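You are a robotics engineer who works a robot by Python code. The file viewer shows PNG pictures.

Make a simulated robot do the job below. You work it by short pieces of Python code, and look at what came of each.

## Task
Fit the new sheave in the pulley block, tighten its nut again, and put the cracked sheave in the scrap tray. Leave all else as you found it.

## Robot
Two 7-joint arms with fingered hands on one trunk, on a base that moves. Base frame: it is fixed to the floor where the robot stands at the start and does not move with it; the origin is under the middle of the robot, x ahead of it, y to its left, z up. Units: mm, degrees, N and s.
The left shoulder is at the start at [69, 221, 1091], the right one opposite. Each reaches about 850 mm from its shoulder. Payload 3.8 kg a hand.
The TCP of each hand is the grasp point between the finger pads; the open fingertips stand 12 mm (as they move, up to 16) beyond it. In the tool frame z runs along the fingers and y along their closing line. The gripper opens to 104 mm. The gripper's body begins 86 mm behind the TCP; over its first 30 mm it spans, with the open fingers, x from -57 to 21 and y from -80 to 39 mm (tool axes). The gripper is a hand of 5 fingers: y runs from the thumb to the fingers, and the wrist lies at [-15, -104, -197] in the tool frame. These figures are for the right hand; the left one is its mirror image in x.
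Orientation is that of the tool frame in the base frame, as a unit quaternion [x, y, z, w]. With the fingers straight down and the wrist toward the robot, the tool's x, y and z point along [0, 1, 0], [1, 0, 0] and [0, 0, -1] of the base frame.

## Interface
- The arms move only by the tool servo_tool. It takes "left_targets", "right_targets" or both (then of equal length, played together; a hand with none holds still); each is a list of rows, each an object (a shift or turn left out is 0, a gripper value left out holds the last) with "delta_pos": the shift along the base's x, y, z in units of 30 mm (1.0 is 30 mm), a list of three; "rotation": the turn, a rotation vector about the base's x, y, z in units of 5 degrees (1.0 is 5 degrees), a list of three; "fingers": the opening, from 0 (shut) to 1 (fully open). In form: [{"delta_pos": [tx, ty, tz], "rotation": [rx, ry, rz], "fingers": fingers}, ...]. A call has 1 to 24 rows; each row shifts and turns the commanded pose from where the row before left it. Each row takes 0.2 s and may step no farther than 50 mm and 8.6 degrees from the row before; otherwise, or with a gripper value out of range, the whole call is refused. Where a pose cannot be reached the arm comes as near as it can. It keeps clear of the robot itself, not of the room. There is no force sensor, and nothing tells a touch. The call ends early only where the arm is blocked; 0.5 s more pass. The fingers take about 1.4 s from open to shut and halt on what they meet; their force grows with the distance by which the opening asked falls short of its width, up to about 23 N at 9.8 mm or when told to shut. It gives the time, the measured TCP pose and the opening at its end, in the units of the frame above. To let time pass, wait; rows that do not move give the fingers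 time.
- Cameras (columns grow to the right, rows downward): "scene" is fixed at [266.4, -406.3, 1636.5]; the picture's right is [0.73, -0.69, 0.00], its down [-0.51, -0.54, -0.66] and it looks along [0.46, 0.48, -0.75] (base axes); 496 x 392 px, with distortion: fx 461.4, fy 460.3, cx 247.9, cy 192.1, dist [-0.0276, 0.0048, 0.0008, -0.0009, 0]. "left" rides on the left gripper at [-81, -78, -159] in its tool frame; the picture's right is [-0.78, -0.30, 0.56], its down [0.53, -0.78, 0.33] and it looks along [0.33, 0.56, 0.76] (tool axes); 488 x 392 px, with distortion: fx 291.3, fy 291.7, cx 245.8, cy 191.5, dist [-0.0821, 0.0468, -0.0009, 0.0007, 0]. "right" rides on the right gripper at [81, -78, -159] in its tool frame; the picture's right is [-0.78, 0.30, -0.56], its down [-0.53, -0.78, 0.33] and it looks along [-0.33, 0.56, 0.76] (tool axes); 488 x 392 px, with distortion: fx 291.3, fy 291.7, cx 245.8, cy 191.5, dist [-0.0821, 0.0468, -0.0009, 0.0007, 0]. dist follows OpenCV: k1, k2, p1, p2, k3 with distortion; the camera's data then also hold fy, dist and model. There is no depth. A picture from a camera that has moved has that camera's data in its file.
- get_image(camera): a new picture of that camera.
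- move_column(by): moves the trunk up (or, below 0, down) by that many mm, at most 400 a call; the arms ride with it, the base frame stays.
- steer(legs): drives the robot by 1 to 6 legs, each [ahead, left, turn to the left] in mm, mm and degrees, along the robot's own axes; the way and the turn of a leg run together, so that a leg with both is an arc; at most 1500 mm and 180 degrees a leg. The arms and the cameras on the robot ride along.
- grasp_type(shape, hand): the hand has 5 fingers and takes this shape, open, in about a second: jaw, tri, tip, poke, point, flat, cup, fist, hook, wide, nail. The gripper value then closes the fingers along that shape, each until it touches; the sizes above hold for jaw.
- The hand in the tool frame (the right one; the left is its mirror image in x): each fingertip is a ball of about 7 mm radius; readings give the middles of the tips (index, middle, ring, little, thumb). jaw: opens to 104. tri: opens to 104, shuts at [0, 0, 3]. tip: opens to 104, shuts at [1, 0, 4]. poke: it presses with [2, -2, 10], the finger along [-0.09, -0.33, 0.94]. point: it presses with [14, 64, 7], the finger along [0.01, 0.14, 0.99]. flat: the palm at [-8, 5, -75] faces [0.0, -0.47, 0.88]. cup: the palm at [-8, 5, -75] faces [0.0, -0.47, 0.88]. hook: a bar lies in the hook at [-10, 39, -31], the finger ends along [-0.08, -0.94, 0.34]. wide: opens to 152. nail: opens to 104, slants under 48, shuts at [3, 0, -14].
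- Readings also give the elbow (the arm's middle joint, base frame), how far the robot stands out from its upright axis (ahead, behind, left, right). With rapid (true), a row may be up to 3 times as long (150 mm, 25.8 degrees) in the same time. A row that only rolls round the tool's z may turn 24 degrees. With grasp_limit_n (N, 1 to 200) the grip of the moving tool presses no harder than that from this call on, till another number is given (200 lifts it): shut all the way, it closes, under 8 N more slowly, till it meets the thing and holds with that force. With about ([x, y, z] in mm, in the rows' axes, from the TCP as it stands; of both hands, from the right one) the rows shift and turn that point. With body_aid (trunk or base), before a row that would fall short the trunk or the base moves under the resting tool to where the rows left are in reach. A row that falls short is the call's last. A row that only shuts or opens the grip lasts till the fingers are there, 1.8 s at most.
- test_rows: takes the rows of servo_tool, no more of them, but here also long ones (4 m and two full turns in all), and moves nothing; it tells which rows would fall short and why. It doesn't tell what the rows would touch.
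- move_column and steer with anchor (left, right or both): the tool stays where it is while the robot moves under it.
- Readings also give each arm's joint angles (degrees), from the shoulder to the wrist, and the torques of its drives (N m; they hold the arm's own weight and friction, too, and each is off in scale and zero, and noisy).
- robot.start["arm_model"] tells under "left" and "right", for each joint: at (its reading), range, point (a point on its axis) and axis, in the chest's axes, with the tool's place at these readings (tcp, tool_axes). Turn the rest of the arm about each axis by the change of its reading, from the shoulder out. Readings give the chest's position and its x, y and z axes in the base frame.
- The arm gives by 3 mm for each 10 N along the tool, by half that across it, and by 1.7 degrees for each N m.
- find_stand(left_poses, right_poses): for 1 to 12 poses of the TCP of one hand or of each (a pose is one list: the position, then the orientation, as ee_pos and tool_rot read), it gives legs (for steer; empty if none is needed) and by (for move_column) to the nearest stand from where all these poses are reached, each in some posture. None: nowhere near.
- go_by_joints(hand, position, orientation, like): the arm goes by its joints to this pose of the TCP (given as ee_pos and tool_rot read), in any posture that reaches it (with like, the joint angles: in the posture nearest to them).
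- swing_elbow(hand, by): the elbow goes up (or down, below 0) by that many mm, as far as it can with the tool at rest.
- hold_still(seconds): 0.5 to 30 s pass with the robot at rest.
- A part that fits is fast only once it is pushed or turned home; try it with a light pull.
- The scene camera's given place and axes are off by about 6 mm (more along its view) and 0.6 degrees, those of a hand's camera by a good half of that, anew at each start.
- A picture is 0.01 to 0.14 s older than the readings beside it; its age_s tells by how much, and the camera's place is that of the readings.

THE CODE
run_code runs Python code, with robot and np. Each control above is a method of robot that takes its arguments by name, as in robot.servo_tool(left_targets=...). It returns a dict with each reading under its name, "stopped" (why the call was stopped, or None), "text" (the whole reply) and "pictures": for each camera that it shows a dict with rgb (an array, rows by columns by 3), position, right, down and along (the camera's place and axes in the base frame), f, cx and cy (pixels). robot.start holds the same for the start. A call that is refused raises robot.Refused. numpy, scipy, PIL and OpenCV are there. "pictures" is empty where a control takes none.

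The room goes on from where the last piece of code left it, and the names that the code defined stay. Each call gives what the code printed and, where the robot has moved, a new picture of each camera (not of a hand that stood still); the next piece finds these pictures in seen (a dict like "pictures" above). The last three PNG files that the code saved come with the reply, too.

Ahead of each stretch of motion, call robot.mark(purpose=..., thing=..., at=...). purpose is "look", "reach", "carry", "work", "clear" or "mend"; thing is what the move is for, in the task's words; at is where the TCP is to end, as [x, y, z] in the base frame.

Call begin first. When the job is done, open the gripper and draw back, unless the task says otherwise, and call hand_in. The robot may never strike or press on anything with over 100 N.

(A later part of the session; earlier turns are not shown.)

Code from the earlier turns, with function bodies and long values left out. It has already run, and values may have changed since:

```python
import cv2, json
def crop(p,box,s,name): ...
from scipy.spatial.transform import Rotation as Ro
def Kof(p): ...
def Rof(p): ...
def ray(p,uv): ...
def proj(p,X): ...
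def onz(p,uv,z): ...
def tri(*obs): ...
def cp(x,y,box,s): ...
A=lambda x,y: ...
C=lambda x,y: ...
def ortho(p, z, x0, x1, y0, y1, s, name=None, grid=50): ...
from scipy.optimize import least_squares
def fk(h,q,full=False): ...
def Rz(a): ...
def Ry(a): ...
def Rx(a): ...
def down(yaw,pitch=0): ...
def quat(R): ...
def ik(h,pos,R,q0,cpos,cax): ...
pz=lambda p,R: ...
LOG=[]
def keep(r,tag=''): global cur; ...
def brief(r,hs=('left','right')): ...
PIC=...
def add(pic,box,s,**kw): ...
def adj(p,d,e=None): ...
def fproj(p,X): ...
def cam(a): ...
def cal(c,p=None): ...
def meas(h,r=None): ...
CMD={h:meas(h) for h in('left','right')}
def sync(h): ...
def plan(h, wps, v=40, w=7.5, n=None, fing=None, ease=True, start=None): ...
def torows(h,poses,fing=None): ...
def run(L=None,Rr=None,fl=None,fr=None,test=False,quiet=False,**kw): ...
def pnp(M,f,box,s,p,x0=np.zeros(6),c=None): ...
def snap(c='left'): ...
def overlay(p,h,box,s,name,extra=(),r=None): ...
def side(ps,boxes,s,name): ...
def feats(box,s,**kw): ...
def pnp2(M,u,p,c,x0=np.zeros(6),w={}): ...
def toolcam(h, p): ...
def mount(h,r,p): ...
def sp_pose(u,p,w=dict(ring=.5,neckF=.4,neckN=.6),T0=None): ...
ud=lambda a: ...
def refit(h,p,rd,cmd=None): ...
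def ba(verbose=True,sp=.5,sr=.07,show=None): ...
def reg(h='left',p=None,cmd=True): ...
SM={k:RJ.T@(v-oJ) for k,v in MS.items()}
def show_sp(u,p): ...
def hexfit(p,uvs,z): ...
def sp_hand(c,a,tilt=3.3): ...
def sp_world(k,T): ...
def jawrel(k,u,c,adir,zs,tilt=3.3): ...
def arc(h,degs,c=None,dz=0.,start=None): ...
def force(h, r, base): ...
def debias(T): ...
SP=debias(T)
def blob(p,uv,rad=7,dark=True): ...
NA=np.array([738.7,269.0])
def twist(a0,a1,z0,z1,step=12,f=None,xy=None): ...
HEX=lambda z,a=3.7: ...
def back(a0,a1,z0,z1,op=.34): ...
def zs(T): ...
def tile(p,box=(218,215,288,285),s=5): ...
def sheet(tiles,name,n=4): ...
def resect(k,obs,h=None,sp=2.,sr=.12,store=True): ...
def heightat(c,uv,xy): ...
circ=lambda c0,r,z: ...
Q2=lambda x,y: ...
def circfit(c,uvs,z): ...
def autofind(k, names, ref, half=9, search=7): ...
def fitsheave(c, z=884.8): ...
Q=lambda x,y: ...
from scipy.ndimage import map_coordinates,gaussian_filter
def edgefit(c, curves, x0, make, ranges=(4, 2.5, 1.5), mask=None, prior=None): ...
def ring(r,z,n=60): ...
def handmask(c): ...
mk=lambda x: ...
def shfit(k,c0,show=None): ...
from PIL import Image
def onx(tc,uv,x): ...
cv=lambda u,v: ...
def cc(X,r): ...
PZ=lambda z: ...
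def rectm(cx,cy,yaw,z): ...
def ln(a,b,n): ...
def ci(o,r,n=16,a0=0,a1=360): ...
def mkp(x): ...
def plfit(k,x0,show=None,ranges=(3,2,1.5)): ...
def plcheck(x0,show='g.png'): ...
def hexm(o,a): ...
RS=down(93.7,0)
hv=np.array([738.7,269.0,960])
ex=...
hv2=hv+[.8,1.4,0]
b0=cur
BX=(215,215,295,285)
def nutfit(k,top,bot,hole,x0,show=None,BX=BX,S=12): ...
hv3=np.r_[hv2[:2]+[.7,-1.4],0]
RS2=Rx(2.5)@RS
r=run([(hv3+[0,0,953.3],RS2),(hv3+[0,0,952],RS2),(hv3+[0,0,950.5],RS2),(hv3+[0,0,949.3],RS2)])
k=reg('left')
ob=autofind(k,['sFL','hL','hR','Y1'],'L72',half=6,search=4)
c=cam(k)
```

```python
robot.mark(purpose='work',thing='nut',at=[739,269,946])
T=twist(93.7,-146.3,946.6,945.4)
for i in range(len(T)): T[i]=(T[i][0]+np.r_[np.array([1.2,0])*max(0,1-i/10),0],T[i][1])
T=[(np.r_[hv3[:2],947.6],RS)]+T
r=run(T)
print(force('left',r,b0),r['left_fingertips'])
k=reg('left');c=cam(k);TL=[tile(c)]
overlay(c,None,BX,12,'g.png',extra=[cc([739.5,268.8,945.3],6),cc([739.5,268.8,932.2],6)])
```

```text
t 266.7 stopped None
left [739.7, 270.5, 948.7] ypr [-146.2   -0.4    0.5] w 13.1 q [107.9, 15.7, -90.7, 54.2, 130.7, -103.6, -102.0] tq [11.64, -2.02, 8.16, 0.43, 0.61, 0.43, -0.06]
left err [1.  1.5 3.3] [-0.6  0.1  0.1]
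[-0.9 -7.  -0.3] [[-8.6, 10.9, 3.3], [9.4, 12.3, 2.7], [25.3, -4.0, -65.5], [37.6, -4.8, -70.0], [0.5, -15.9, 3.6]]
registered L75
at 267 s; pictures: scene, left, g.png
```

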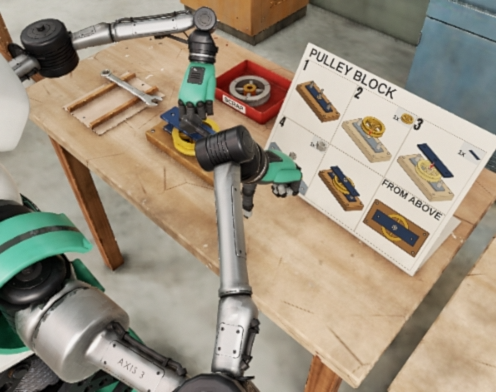

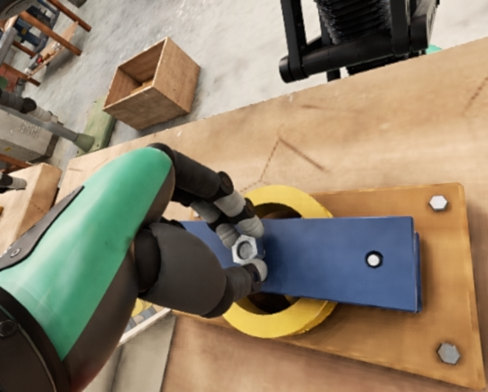

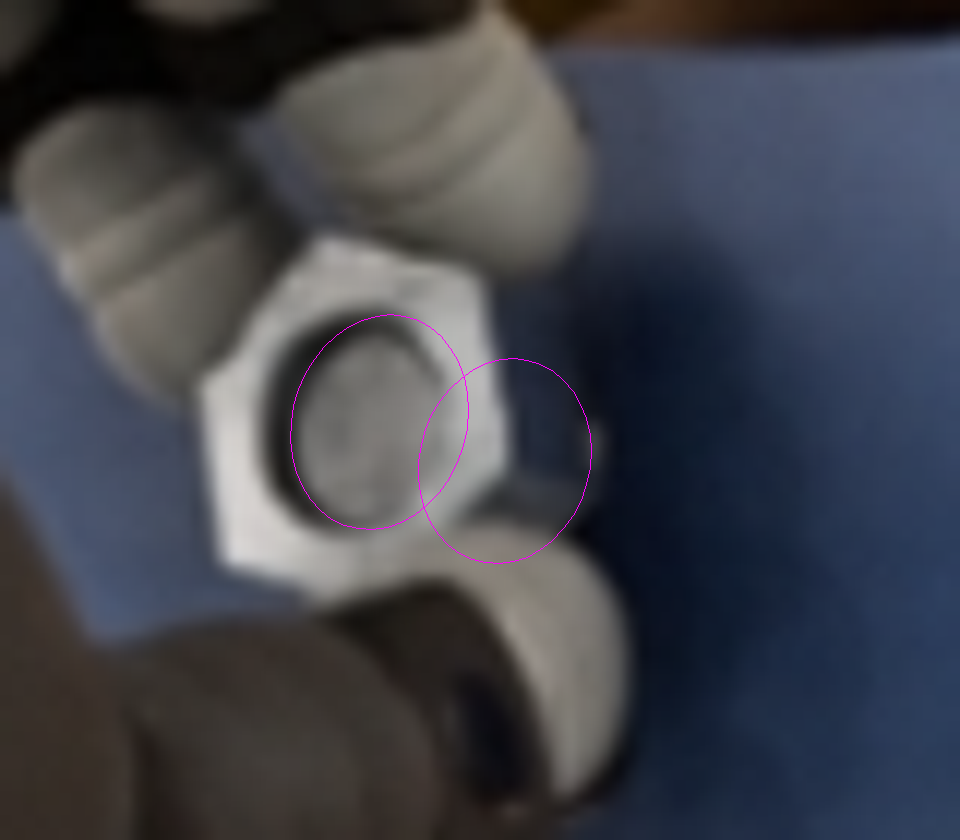

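```python
for z0,z1 in[(945.8,944.8),(945.2,944.4)]:
    back(-146.3,93.7,CMD['left'][0][2],z0)
    r=run(twist(93.7,-146.3,z0,z1))
    print(r['left_fingertips'])
    k=reg('left');c=cam(k);TL.append(tile(c))
sheet([tile(PIC['L25'][1])]+TL+[tile(PIC['L24'][1]),tile(PIC['L22'][1])],'n.png',3)
```

```text
t 277.9 stopped None
left [738.5, 268.9, 947.9] ypr [-146.4   -0.3    0.4] w 13.7 q [106.9, 15.4, -90.4, 53.8, 130.0, -103.5, -102.3] tq [13.24, -0.72, 8.95, 0.45, 0.56, 0.17, 0.01]
left err [-0.2 -0.1  3.1] [-0.5  0.  -0.1]
[[-9.2, 11.0, 2.9], [9.2, 12.4, 4.2], [25.9, -3.2, -65.5], [37.3, -5.8, -69.9], [-0.2, -16.8, 2.5]]
registered L76
t 289.0 stopped None
left [739.1, 268.9, 947.4] ypr [-146.6   -0.5    0.3] w 13.0 q [107.8, 15.1, -92.0, 53.3, 131.4, -103.4, -102.9] tq [12.52, -0.5, 10.4, -0.09, 0.8, 0.08, 0.01]
left err [ 0.4 -0.1  3. ] [-0.5  0.3 -0.3]
[[-9.2, 10.7, 3.4], [9.3, 11.9, 3.0], [25.2, -5.5, -64.1], [36.6, -5.4, -69.2], [-1.3, -17.4, 3.2]]
registered L77
at 289 s; pictures: scene, n.png
```

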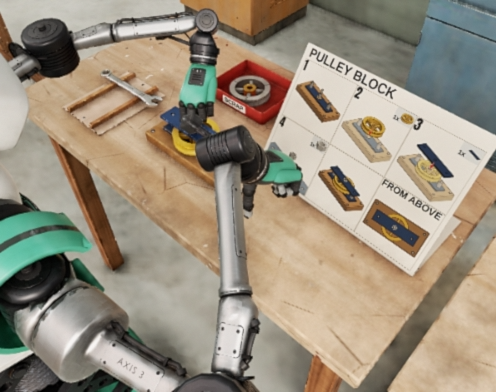

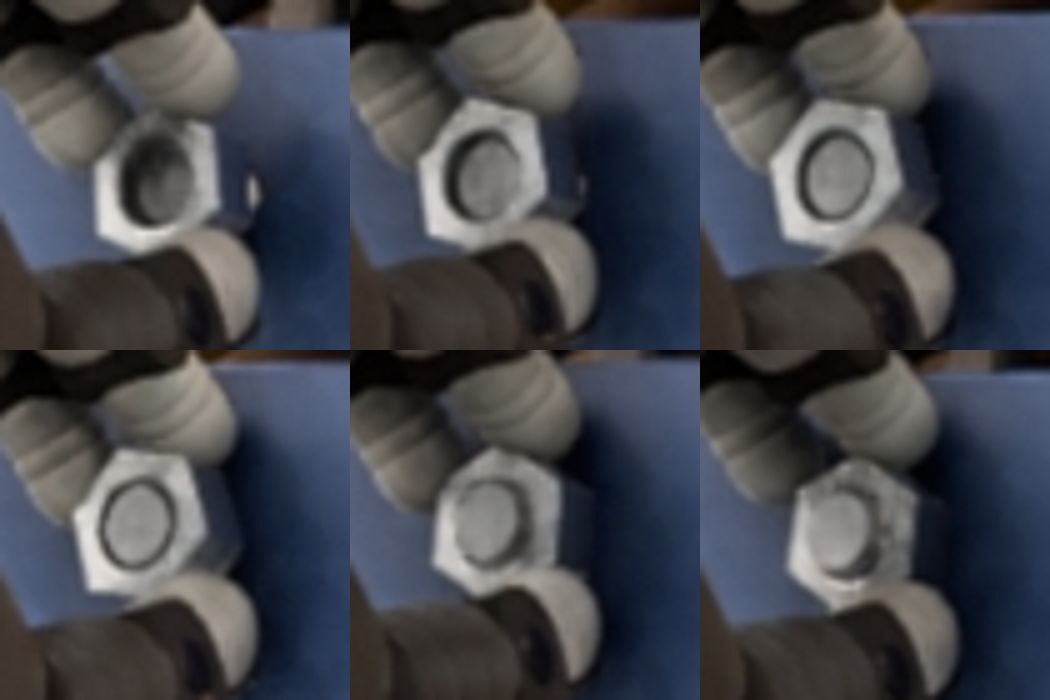

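```python
for z0,z1 in[(944.9,944.0),(944.4,943.5)]:
    back(-146.3,93.7,CMD['left'][0][2],z0)
    r=run(twist(93.7,-146.3,z0,z1))
    print(r['left_fingertips'])
    k=reg('left');c=cam(k);TL.append(tile(c))
sheet(TL[1:]+[tile(PIC['L24'][1]),tile(PIC['L22'][1])],'n.png',3)
```

```text
t 300.2 stopped None
left [739.2, 268.0, 946.7] ypr [-146.2   -0.6    0.1] w 11.1 q [107.5, 14.8, -91.6, 53.0, 131.1, -103.5, -102.6] tq [13.15, 0.02, 8.35, 0.75, 0.5, -0.43, 0.19]
left err [ 0.5 -1.   2.7] [-0.4  0.5  0.1]
[[-8.4, 12.1, 3.8], [8.7, 10.4, 4.1], [24.5, -4.0, -65.0], [36.5, -4.9, -68.0], [0.8, -16.5, 2.8]]
registered L78
t 311.3 stopped None
left [740.6, 268.6, 946.6] ypr [-146.6   -0.2    0.6] w 10.4 q [108.1, 15.2, -92.0, 53.6, 131.5, -103.0, -103.0] tq [11.45, -0.98, 8.54, 1.19, 0.94, -0.4, 0.09]
left err [ 1.9 -0.4  3.1] [-0.6 -0.2 -0.3]
[[-9.6, 13.2, 3.4], [9.0, 11.4, 3.4], [25.2, -3.8, -65.3], [37.6, -6.4, -69.7], [-1.0, -14.7, 3.4]]
registered L79
at 311 s; pictures: scene, n.png
```

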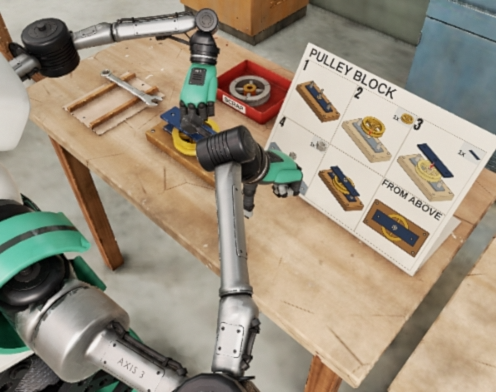

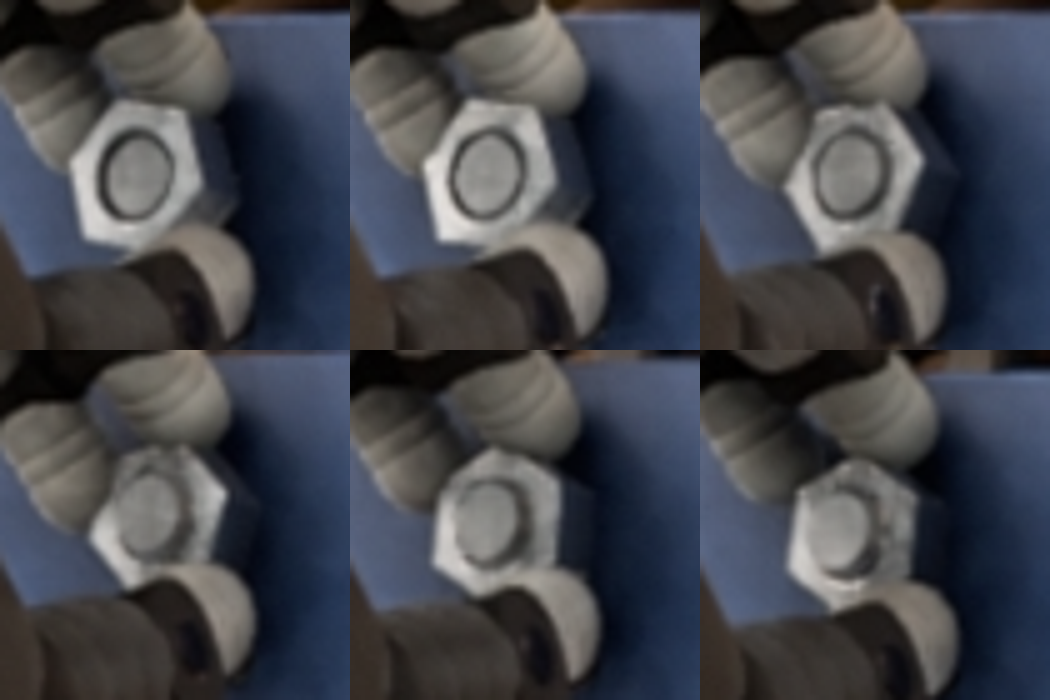

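```python
B2=(228,230,274,272)
sheet([tile(PIC[k_][1],B2,12) for k_ in['L78','L79','L24','L22']],'n.png',2)
```

```text
at 311 s; pictures: n.png
```

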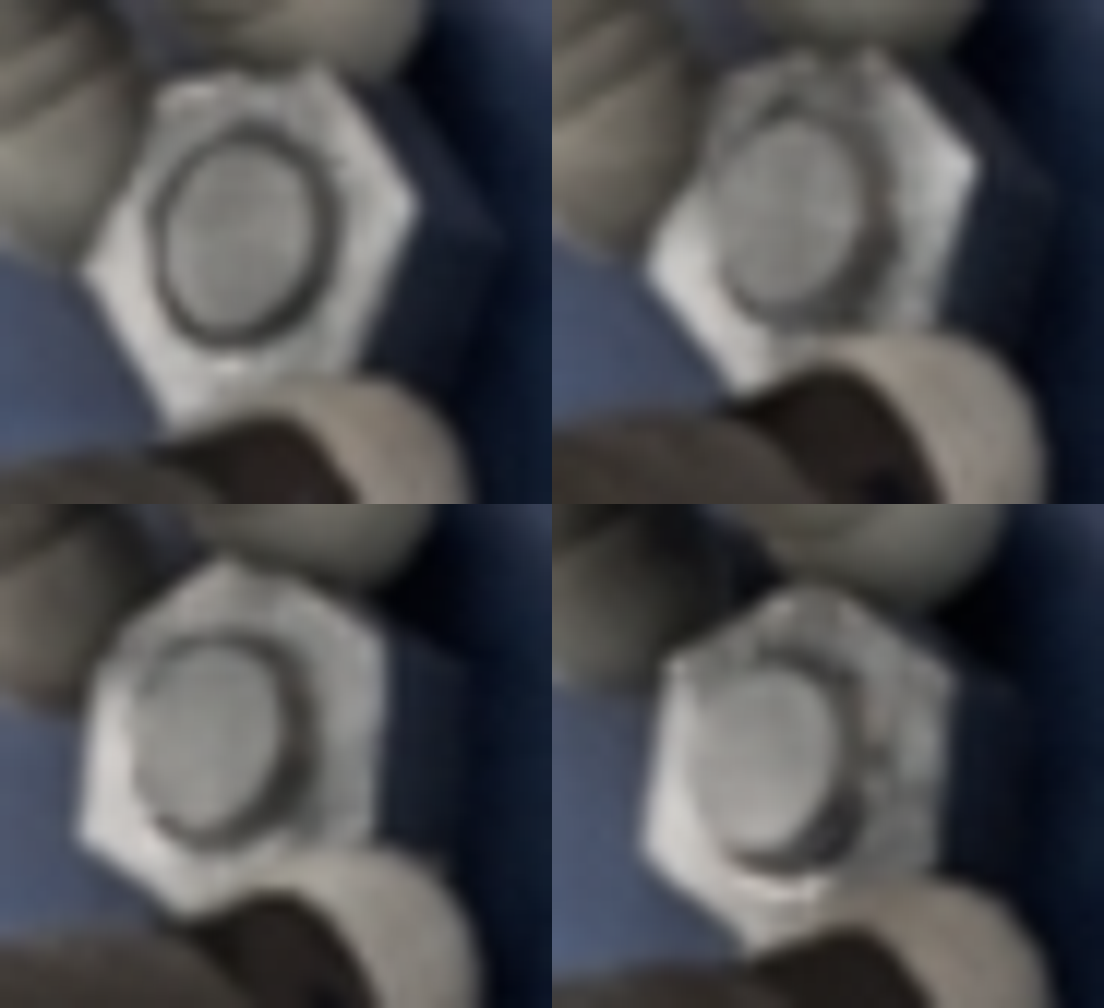

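```python
def hexang(k,pts,box,s,z):
    cc_,a,rr=hexfit(cam(k),[cp(*u,box,s) for u in pts],z);return cc_,a,rr
def hexedge(k,z=942.5,a0=None,show=None):
    # turn of the nut from the edges of its top face
    c=cam(k);H=hexm([0,0,0],0);CU=[ln(H[i]*.85+H[(i+1)%6]*.15,H[i]*.15+H[(i+1)%6]*.85,6) for i in range(6)]
    mkh=lambda x:(np.r_[x[:2],z],Rz(x[2]))
    best=None
    for a in (np.arange(0,60,7.5) if a0 is None else [a0]):
        try:x,n,e=edgefit(c,CU,[739.5,268.8,a],mkh,ranges=(2.5,1.5,1.))
        except Exception: continue
        t,R=mkh(x);Xm=np.vstack([cu[0] for cu in CU]);Tm=np.vstack([cu[1] for cu in CU]);N=np.c_[Tm[:,1],-Tm[:,0],0*Tm[:,0]]
        g=cv2.cvtColor(c['rgb'],cv2.COLOR_RGB2GRAY).astype(float)
        sm=lambda X:map_coordinates(g,fproj(c,X@R.T+t)[:,::-1].T,order=1)
        sc=np.mean(sm(Xm-.8*N)-sm(Xm+.8*N))
        if best is None or sc>best[0]:best=(sc,x,n,e)
    sc,x,n,e=best;print(k,'hex',x[:2].round(1),'corner',round(x[2]%60,1),n,round(e,2),round(sc))
    return x
for k_ in['L22','L24','L75','L76','L77','L78','L79']: hexedge(k_,{'L75':947.5,'L76':946.3,'L77':945.2,'L78':944.4,'L79':943.4,'L24':943.4}.get(k_,942.3))
back(-146.3,100,CMD['left'][0][2],943.8)
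r=run(twist(100,-146.3,943.8,943.0))
print(r['left_fingertips'])
k=reg('left');hexedge(k,942.3)
sheet([tile(PIC[k_][1],B2,12) for k_ in[k,'L22']],'n.png',2)
run(twist(-146.3,-206.3,943,943),test=True)
```

```text
L22 hex [739.8 269. ] corner 3.1 31 0.2 70
L24 hex [739.7 268.6] corner 3.9 30 0.29 72
L75 hex [739.8 268.5] corner 23.6 33 0.23 87
L76 hex [739.4 268.1] corner 27.9 34 0.12 82
L77 hex [739.6 268.5] corner 30.2 34 0.19 81
L78 hex [739.7 270.2] corner 44.9 34 0.21 77
L79 hex [738.8 270.1] corner 51.9 28 0.15 63
t 322.5 stopped None
left [740.2, 267.8, 946.0] ypr [-146.4   -0.1    0.3] w 13.7 q [107.1, 15.1, -90.7, 53.4, 130.1, -103.4, -102.5] tq [12.27, -0.53, 6.8, 0.42, 0.29, -0.49, 0.12]
left err [ 1.5 -1.2  3. ] [-0.3 -0.1 -0.1]
[[-9.6, 13.2, 3.4], [8.6, 10.6, 4.4], [24.5, -3.9, -65.6], [36.9, -5.3, -70.0], [0.4, -15.6, 3.1]]
registered L80
L80 hex [739.6 270.9] corner 53.4 29 0.15 55
every row is in reach
left fingertips at the last pose, as now bent (base frame): [[732.0, 283.0, 943.0], [725.0, 266.0, 943.0], [732.0, 245.0, 1012.0], [729.0, 233.0, 1017.0], [754.0, 262.0, 944.0]]
at 322 s; pictures: scene, n.png
```

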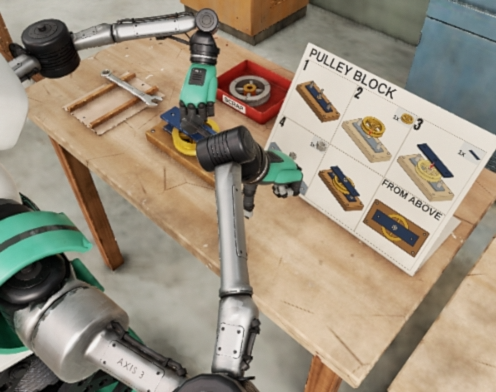

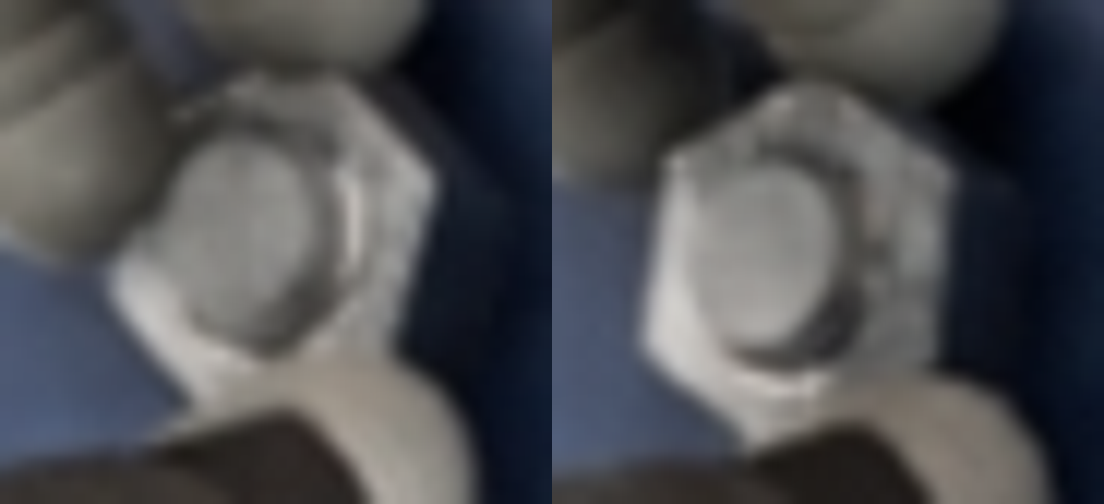

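```python
r=run(twist(-146.3,-196.3,943,942.9))
print(r['left_fingertips'])
k=reg('left');hexedge(k,942.1)
sheet([tile(PIC[k_][1],B2,12) for k_ in['L80',k]],'n.png',2)
```

```text
t 324.2 stopped None
left [739.0, 268.5, 947.6] ypr [163.6  -0.    0.3] w 13.8 q [125.6, -11.0, -146.2, 37.9, 162.0, -115.3, -165.7] tq [11.07, 1.94, 2.11, -3.07, -0.35, -0.57, 0.13]
left err [ 0.3 -0.5  4.7] [-0.2  0.1 -0.1]
[[-9.6, 13.2, 3.4], [9.0, 9.9, 3.1], [24.7, -5.1, -64.6], [36.4, -5.7, -69.1], [0.4, -15.6, 3.1]]
registered L81
L81 hex [740.2 270.1] corner 8.0 25 0.25 71
at 324 s; pictures: scene, left, n.png
```

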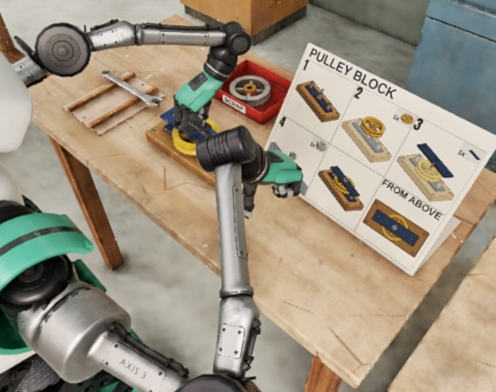

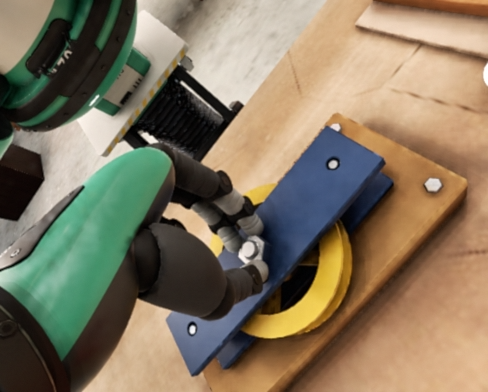

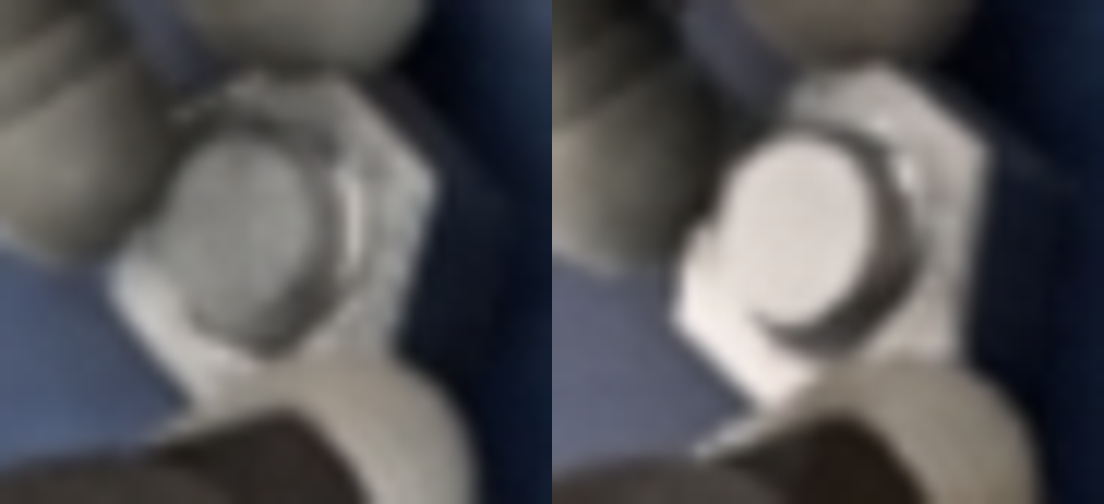

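```python
back(-196.3,-52,942.9,943.0)
k=reg('left');hexedge(k,942.1);t0=tile(PIC[k][1],B2,12)
r=run(twist(-52,-92,943,942.9,step=10))
print(r['left_fingertips'])
k=reg('left');hexedge(k,942.1)
sheet([t0,tile(PIC[k][1],B2,12)],'n.png',2)
```

```text
registered L82
L82 hex [738.8 269.6] corner 20.8 26 0.28 29
t 330.7 stopped None
left [741.9, 269.1, 947.2] ypr [-92.1  -0.3   0. ] w 14.2 q [119.2, 35.7, -106.2, 85.5, 134.1, -60.6, -53.9] tq [9.47, -1.65, 9.9, 0.44, 0.66, -0.39, 0.07]
left err [3.2 0.1 4.3] [-0.3  0.  -0.1]
[[-9.7, 14.3, 4.4], [9.0, 10.4, 3.6], [24.4, -4.4, -65.0], [37.0, -5.2, -69.6], [-1.6, -15.4, 3.0]]
registered L83
L83 hex [738.2 270.5] corner 29.1 18 0.11 15
at 331 s; pictures: scene, left, n.png
```

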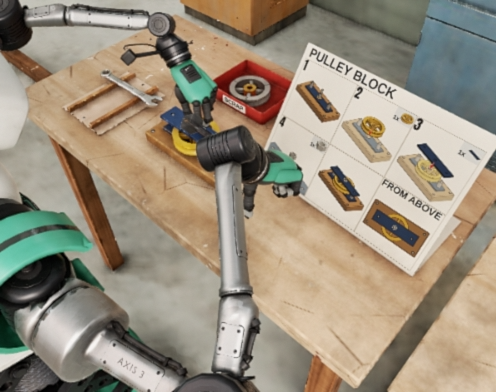

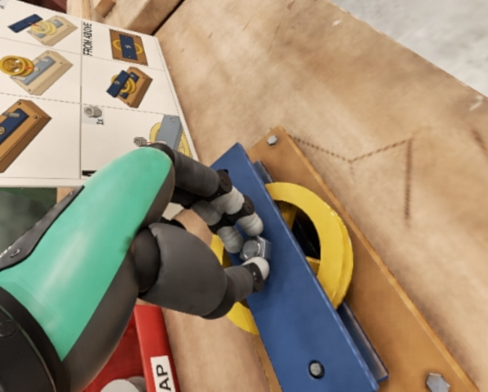

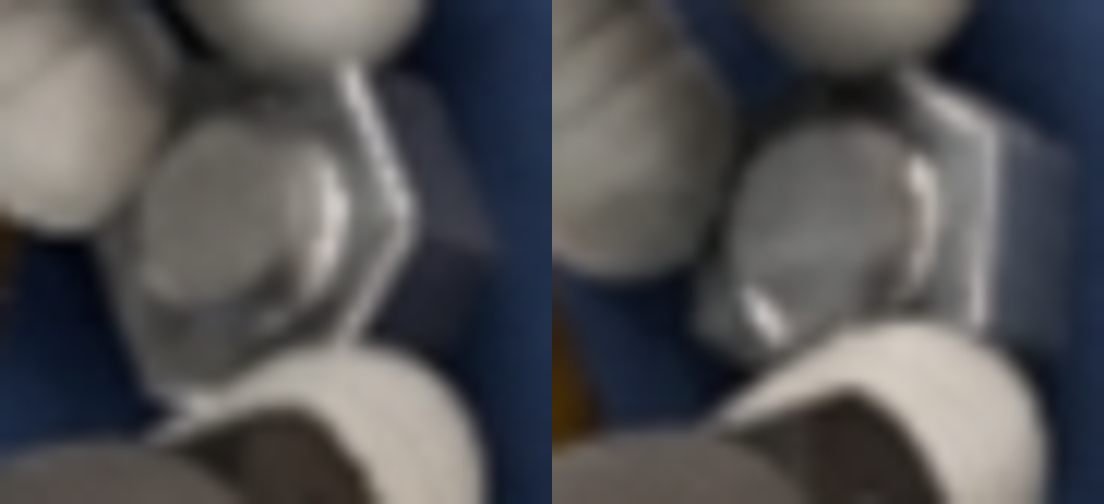

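```python
def hexman(k,pts,z=942.1,box=None,s=12):
    box=B2 if box is None else box
    c=cam(k);X=np.array([onz(c,cp(*u,box,s),z) for u in pts.values()]);H=hexm([0,0,0],0)[list(pts.keys())]
    a=X[:,:2]-X[:,:2].mean(0);b=H[:,:2]-H[:,:2].mean(0)
    ang=np.degrees(np.angle(((a[:,0]+1j*a[:,1])*np.conj(b[:,0]+1j*b[:,1])).sum()))
    cen=X.mean(0)-Rz(ang)@H.mean(0);print(k,'corner',round(ang%60,1),cen,np.abs(H@Rz(ang).T+cen-X).max().round(2))
    return ang
hexman('L82',{0:(340,62),5:(410,210),3:(160,405),2:(95,250)})
hexman('L83',{0:(345,68),5:(443,130),4:(433,325),2:(140,325)})
hexman('L81',{0:(325,62),5:(438,150),2:(122,315),3:(222,415)})
hexman('L80',{0:(335,72),5:(438,180),2:(108,282),3:(205,412)})
sheet([tile(PIC[k_][1],(215,215,295,285),7) for k_ in['L82','L83']],'n.png',2)
```

```text
L82 corner 14.5 [739.1 269.2 942.1] 0.56
L83 corner 57.8 [737.5 270.8 942.1] 2.2
L81 corner 6.6 [739.8 270.2 942.1] 1.12
L80 corner 48.8 [739.5 270.7 942.1] 1.27
at 331 s; pictures: n.png
```

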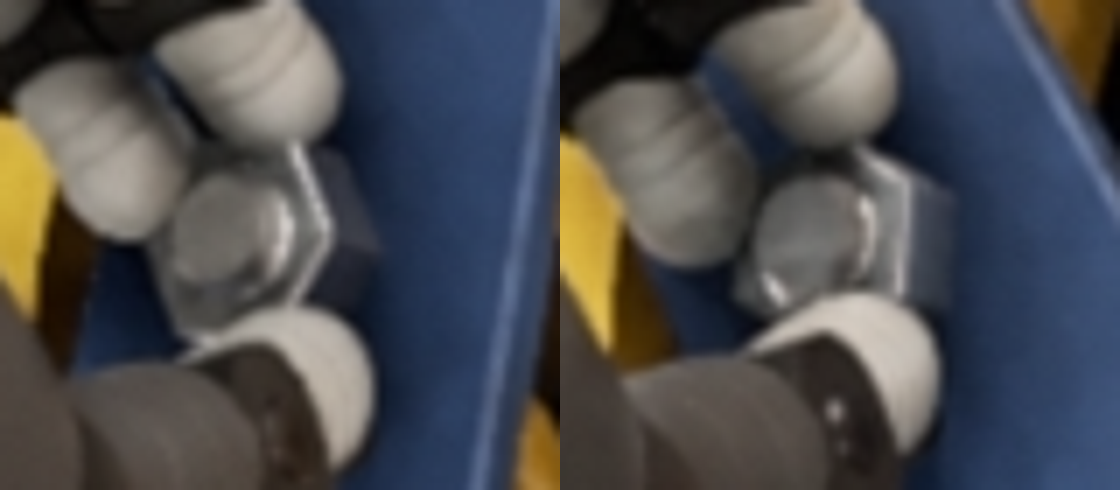

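```python
for tag,rr in LOG:
    if 'left_fingertips' in rr and 4<rr['time_s']<47: print(rr['time_s'],rr['left_shape'],rr['left_ee_pos'],round(float(np.degrees(np.arctan2(*meas('left',rr)[1][[1,0],1])))),rr['left_width'],*rr['left_fingertips'][:3],rr['left_fingertips'][4])
ks=[k_ for k_,(h,p) in PIC.items() if h=='left'][:24]
print([(k_,PIC[k_][1]['tcp'][0].round(1).tolist()) if 'tcp' in PIC[k_][1] else k_ for k_ in ks])
print(SP)
```

```text
5.2 tri [753.5, 600.6, 936.1] 4 46.4 [-8.6, 29.8, 4.2] [9.1, 30.8, 4.6] [26.0, -7.2, -54.9] [0.2, -31.0, 3.2]
6.5 tri [752.5, 602.6, 885.9] 4 40.0 [-8.9, 26.2, 4.1] [8.8, 27.4, 4.1] [26.0, -7.2, -54.9] [-0.3, -26.6, 3.2]
9.1 tri [752.4, 600.7, 885.5] 4 1.9 [-1.0, 4.9, 4.5] [11.2, -1.9, 0.4] [24.9, -6.8, -64.8] [-1.3, -1.4, -1.3]
11.4 tri [767.0, 602.6, 889.4] 4 32.7 [-8.6, 24.4, 4.0] [8.9, 22.8, 4.1] [25.1, -7.0, -56.6] [-0.4, -23.7, 2.9]
12.8 tri [780.1, 596.1, 900.0] 4 32.7 [-8.6, 24.4, 4.0] [8.9, 22.8, 4.1] [25.1, -7.0, -56.6] [-0.4, -23.7, 2.9]
13.7 jaw [780.0, 596.2, 899.9] 4 101.8 [-6.5, 59.3, 3.1] [11.3, 58.0, 3.6] [27.2, 51.9, 2.5] [-0.5, -59.0, 1.9]
15.2 jaw [771.1, 587.7, 889.0] 4 31.8 [-6.2, 21.3, 3.5] [11.2, 22.4, 4.2] [26.8, 24.4, 0.7] [-0.2, -23.1, 3.4]
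17.4 jaw [771.3, 587.6, 888.8] 4 14.8 [-6.9, 13.7, 4.1] [10.5, 12.6, 3.2] [27.7, 11.1, -0.7] [0.1, -17.4, 2.9]
18.1 jaw [771.1, 587.4, 888.7] 4 13.6 [-5.6, 14.1, 2.7] [11.8, 13.8, 4.4] [28.4, 10.8, 0.2] [-0.3, -16.2, 2.6]
20.9 jaw [815.5, 374.2, 961.9] -42 0.0 [-4.8, 4.5, 4.3] [11.3, 1.6, 2.4] [28.8, 4.1, 0.3] [1.0, -3.2, 1.8]
23.1 jaw [777.5, 585.0, 907.3] 6 36.6 [-5.7, 25.4, 4.1] [11.1, 26.4, 4.6] [27.9, 26.3, -0.2] [-0.2, -27.6, 3.3]
24.2 jaw [777.1, 586.4, 882.9] 5 26.9 [-5.9, 21.3, 4.4] [11.2, 21.7, 3.7] [28.4, 21.5, 0.4] [-0.3, -21.0, 2.7]
26.1 jaw [778.6, 586.0, 883.6] 5 12.2 [-6.1, 13.6, 3.6] [11.2, 12.8, 2.4] [27.8, 10.2, 0.5] [-0.1, -15.5, 2.4]
27.0 jaw [777.5, 585.1, 887.4] 5 13.1 [-6.1, 13.6, 3.6] [11.2, 12.8, 2.4] [27.8, 10.2, 0.5] [0.9, -16.0, 2.8]
28.0 jaw [774.6, 585.2, 899.6] 5 13.5 [-6.1, 13.6, 3.6] [11.2, 12.8, 2.4] [27.8, 10.2, 0.5] [0.9, -16.0, 2.8]
31.7 jaw [820.0, 370.7, 948.3] -48 14.6 [-6.1, 13.6, 3.6] [10.2, 12.9, 2.4] [26.9, 9.2, 0.0] [0.9, -16.0, 2.8]
32.8 jaw [815.3, 366.4, 946.4] -48 14.1 [-6.1, 13.6, 3.6] [10.2, 12.9, 2.4] [26.9, 9.2, 0.0] [0.9, -16.0, 2.8]
34.0 jaw [807.5, 351.5, 945.9] -48 14.0 [-6.1, 13.6, 3.6] [10.2, 12.9, 2.4] [26.9, 9.2, 0.0] [0.9, -16.0, 2.8]
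35.4 jaw [788.8, 361.7, 946.8] -36 14.1 [-6.5, 11.3, 3.7] [10.2, 12.9, 2.4] [26.9, 9.2, 0.0] [1.2, -15.5, 2.5]
37.7 jaw [702.3, 368.2, 946.6] 12 14.0 [-6.5, 11.3, 3.7] [11.6, 12.0, 2.1] [26.9, 9.2, 0.0] [0.0, -15.1, 3.0]
41.5 jaw [754.5, 585.7, 888.2] -3 0.1 [-5.1, 3.6, 3.7] [11.3, 6.5, 3.1] [26.6, 9.1, -0.7] [-0.4, -4.8, 2.1]
44.3 jaw [755.2, 586.2, 890.1] 3 32.7 [-6.3, 23.2, 4.6] [11.2, 24.4, 3.8] [27.5, 24.4, 0.1] [0.0, -23.9, 3.0]
45.4 jaw [753.9, 584.4, 929.2] 1 41.5 [-6.9, 27.6, 3.7] [11.0, 28.0, 4.0] [28.3, 28.8, -0.6] [0.1, -28.5, 2.6]
46.3 tri [753.9, 584.5, 929.2] 1 96.6 [-8.6, 57.3, 3.4] [7.1, 58.5, 3.8] [25.0, -8.2, -52.2] [0.1, -59.0, 2.8]
[('L0', [563.2, 206.7, 1047.4]), ('L1', [766.8, 431.6, 1048.1]), ('L2', [754.0, 600.0, 935.6]), ('L3', [753.3, 601.6, 885.6]), ('L4', [766.1, 602.8, 889.6]), ('L5', [780.0, 594.8, 899.8]), ('L6', [771.0, 586.7, 887.8]), ('L7', [770.9, 586.6, 887.8]), ('L8', [815.1, 374.5, 962.6]), ('L9', [777.5, 584.3, 907.5]), ('L10', [778.4, 585.2, 883.7]), ('L11', [777.9, 584.9, 888.2]), ('L12', [774.7, 585.1, 899.1]), ('L13', [820.1, 370.4, 948.9]), ('L14', [815.1, 366.4, 946.5]), ('L15', [807.0, 350.4, 946.3]), ('L16', [788.3, 361.9, 946.6]), ('L17', [702.1, 367.8, 946.6]), ('L18', [754.0, 585.6, 887.8]), ('L19', [755.3, 585.8, 889.6]), ('L20', [739.2, 268.6, 967.1]), ('L22', [738.5, 268.8, 945.5]), ('L23', [739.7, 269.1, 946.4]), ('L24', [739.7, 269.0, 946.0])]
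(array([-103.9,   15.1,    2.2]), array([[-0.9,  0.4, -0. ],
       [ 0.4,  0.9, -0. ],
       [ 0. , -0. , -1. ]]))
at 331 s; pictures: none, as the robot has not moved
```

```python
sheet([tile(PIC[k_][1],(185,185,325,305),4) for k_ in['L9','L10','L12','L13','L15','L17']],'n.png',2)
print(SM)
sheet([tile(PIC[k_][1],(200,20,488,320),2) for k_ in['L10','L12','L15','L17']],'m.png',2)
```

```text
{'jF': array([15.3,  9.9,  4. ]), 'jN': array([15.3, -9.9,  4. ]), 't1': array([-5.3,  9.4,  4. ]), 't0': array([-10.6,  -0.7,   4. ]), 't2': array([-5.7, -9.4,  4. ]), 'nine': array([-40.8,  10.8,   2.3]), 'oneT': array([-47.5,  15.4,   2.3]), 'oneB': array([-49.9,   7.8,   2.3]), 'neckF': array([-17. ,  17. ,   0.5]), 'neckN': array([-21.4, -12.5,  -1.5]), 'ring': array([-197.1,   52.4,    4.3])}
at 331 s; pictures: n.png, m.png
```

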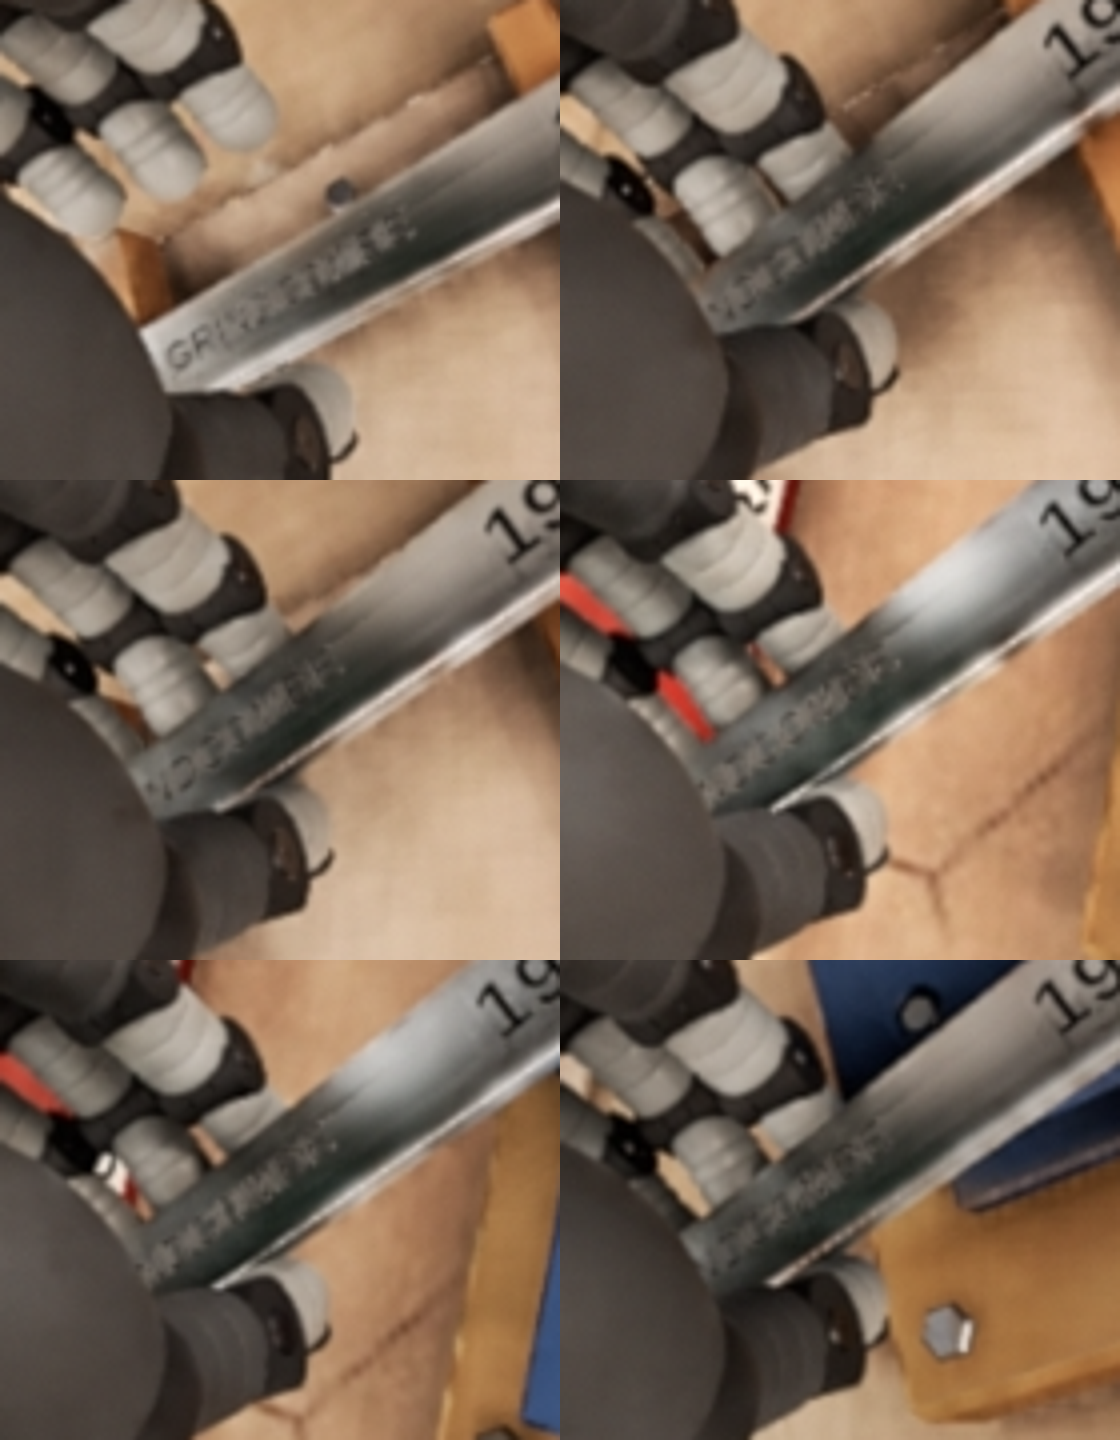

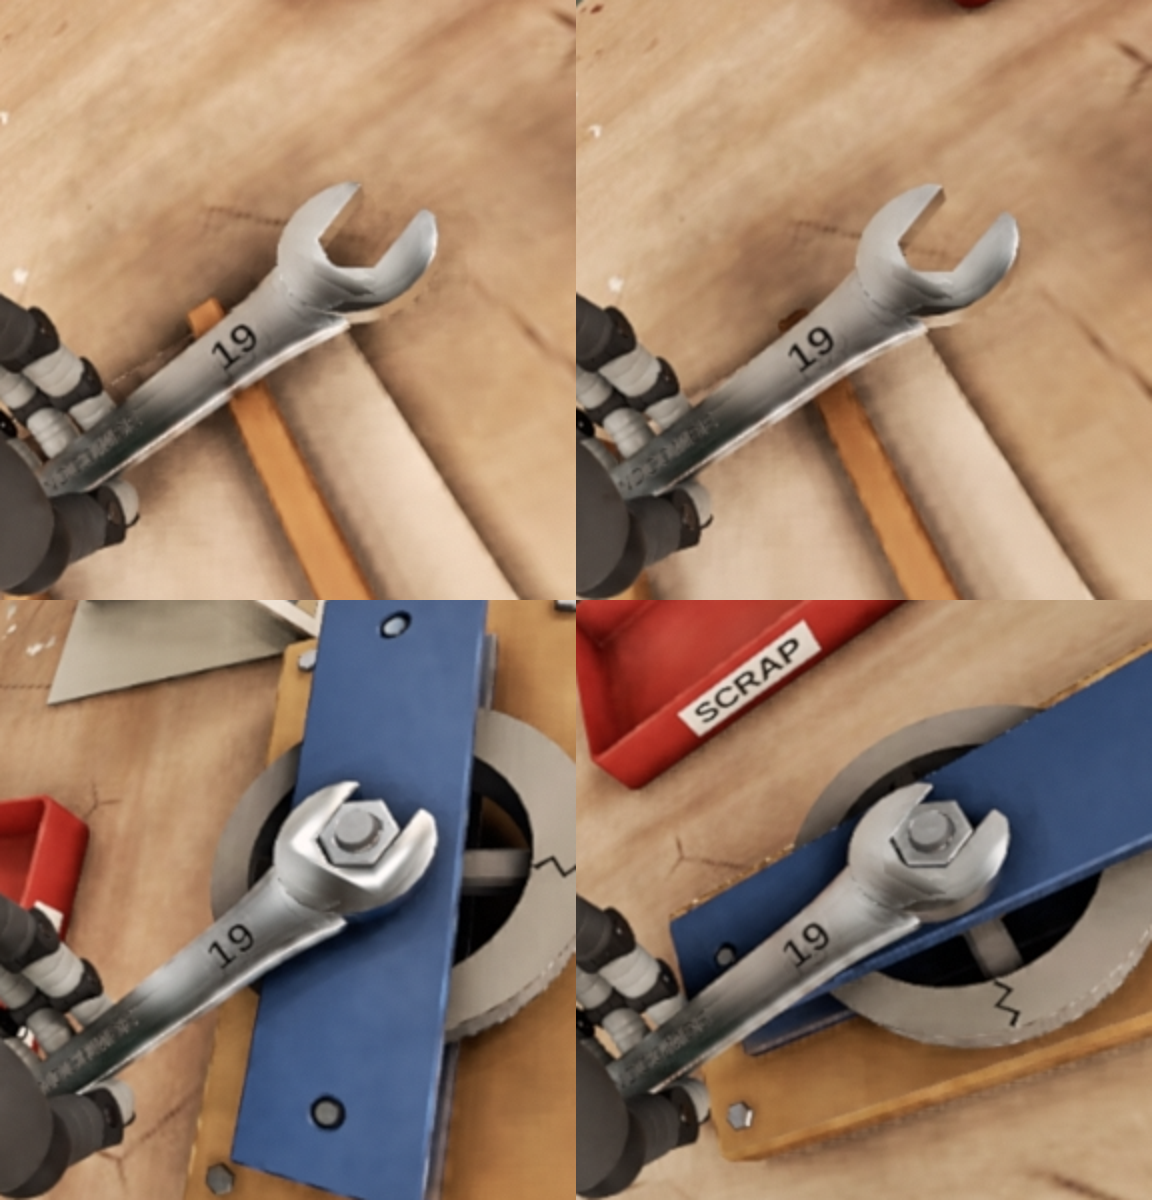

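```python
def toolortho(k,z=0.,x0=-125,x1=40,y0=-22,y1=38,s=7):
    tc=toolcam('left',PIC[k][1]);xs=np.arange(x1,x0,-1/s);ys=np.arange(y1,y0,-1/s);XX,YY=np.meshgrid(xs,ys)
    uv=fproj(tc,np.c_[XX.ravel(),YY.ravel(),np.full(XX.size,z)]).reshape(*XX.shape,2).astype('f4')
    im=cv2.remap(np.ascontiguousarray(PIC[k][1]['rgb']),uv[...,0],uv[...,1],cv2.INTER_CUBIC);ov=im.copy()
    for gy in(-8,8):cv2.line(ov,(0,int((y1-gy)*s)),(im.shape[1],int((y1-gy)*s)),(0,255,255),1)
    for gx in(0,-50,-100):cv2.line(ov,(int((x1-gx)*s),0),(int((x1-gx)*s),im.shape[0]),(0,255,255),1)
    im=cv2.addWeighted(im,.6,ov,.4,0);cv2.putText(im,k,(5,20),0,.7,(255,0,255),2);return im
Image.fromarray(np.vstack([toolortho(k_,y1=20,x0=-70,x1=25,y0=-20,s=7) for k_ in['L7','L10','L12','L13']])).save('a.png')
Image.fromarray(np.vstack([toolortho(k_,y1=20,x0=-70,x1=25,y0=-20,s=7) for k_ in['L14','L15','L16','L17']])).save('b.png')
```

```text
at 331 s; pictures: a.png, b.png
```

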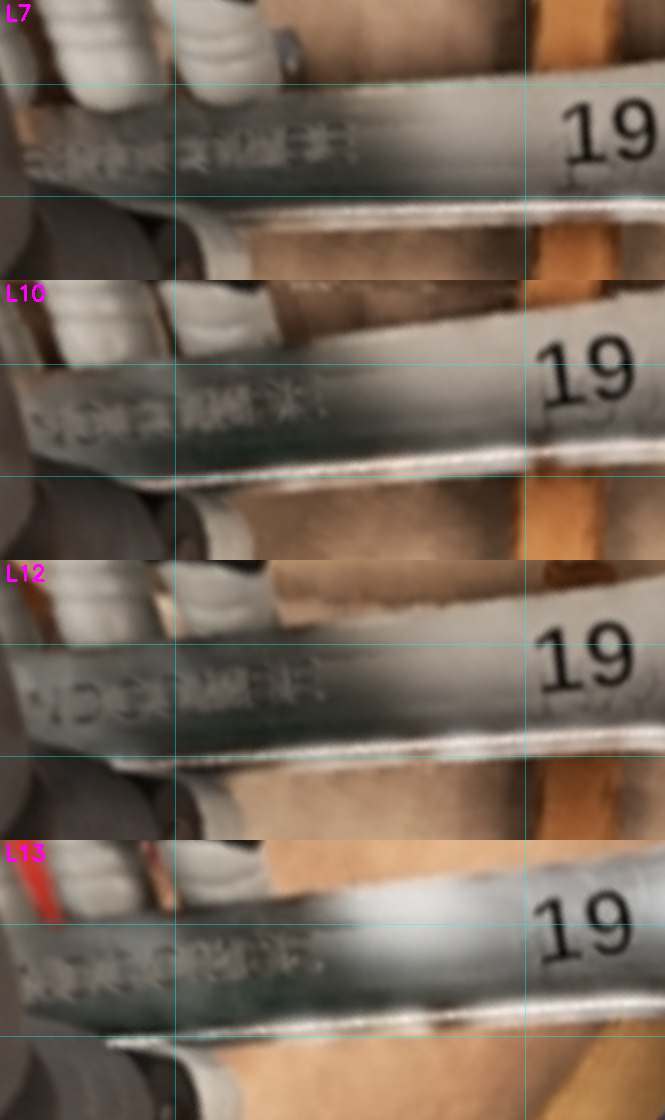

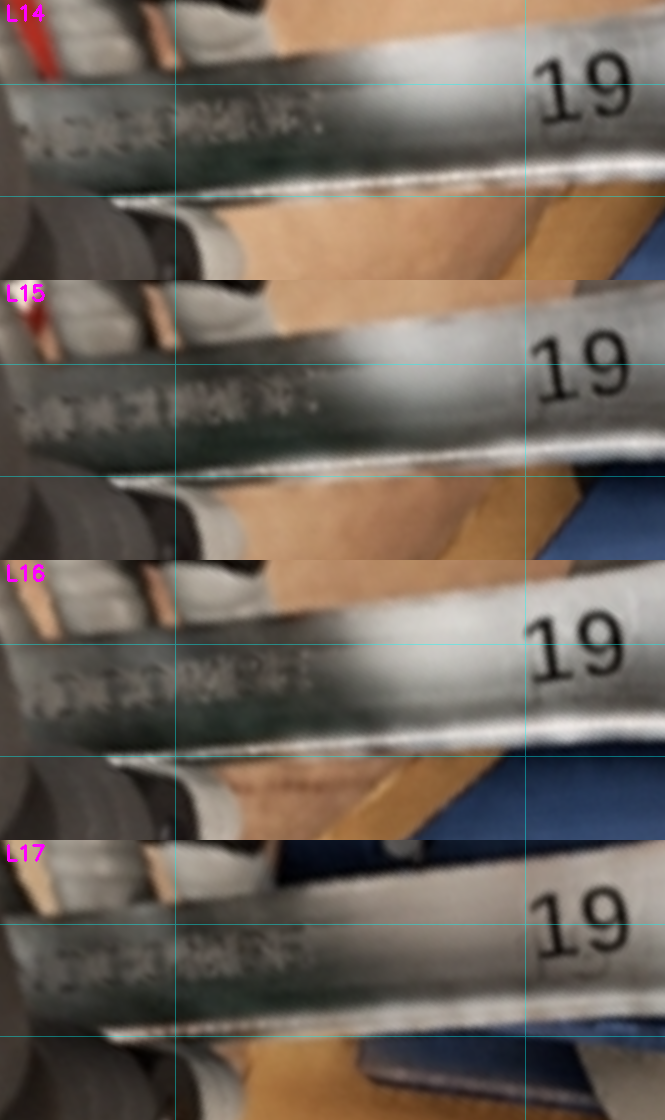

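```python
robot.mark(purpose='clear',thing='nut',at=[739,275,975])
r=run([(np.r_[NA,943],down(-92),.34),(np.r_[NA,950],down(-92),.34),(np.r_[NA,964],down(-88),.34),(np.r_[NA+[1,8],974],down(-82),.34)],quiet=True)
keep(robot.grasp_type(shape='jaw',hand='left'))
k=reg('left');c=cam(k)
u=fproj(c,np.array([739.5,268.8,942.]))[0];B3=(int(u[0])-24,int(u[1])-22,int(u[0])+24,int(u[1])+22);print(B3)
crop(c,B3,18,'n.png');hexedge(k,942.1)
```

```text
registered L84
(245, 223, 293, 267)
L84 hex [739.6 269.2] corner 0.5 36 0.26 70
at 334 s; pictures: scene, left, n.png
```

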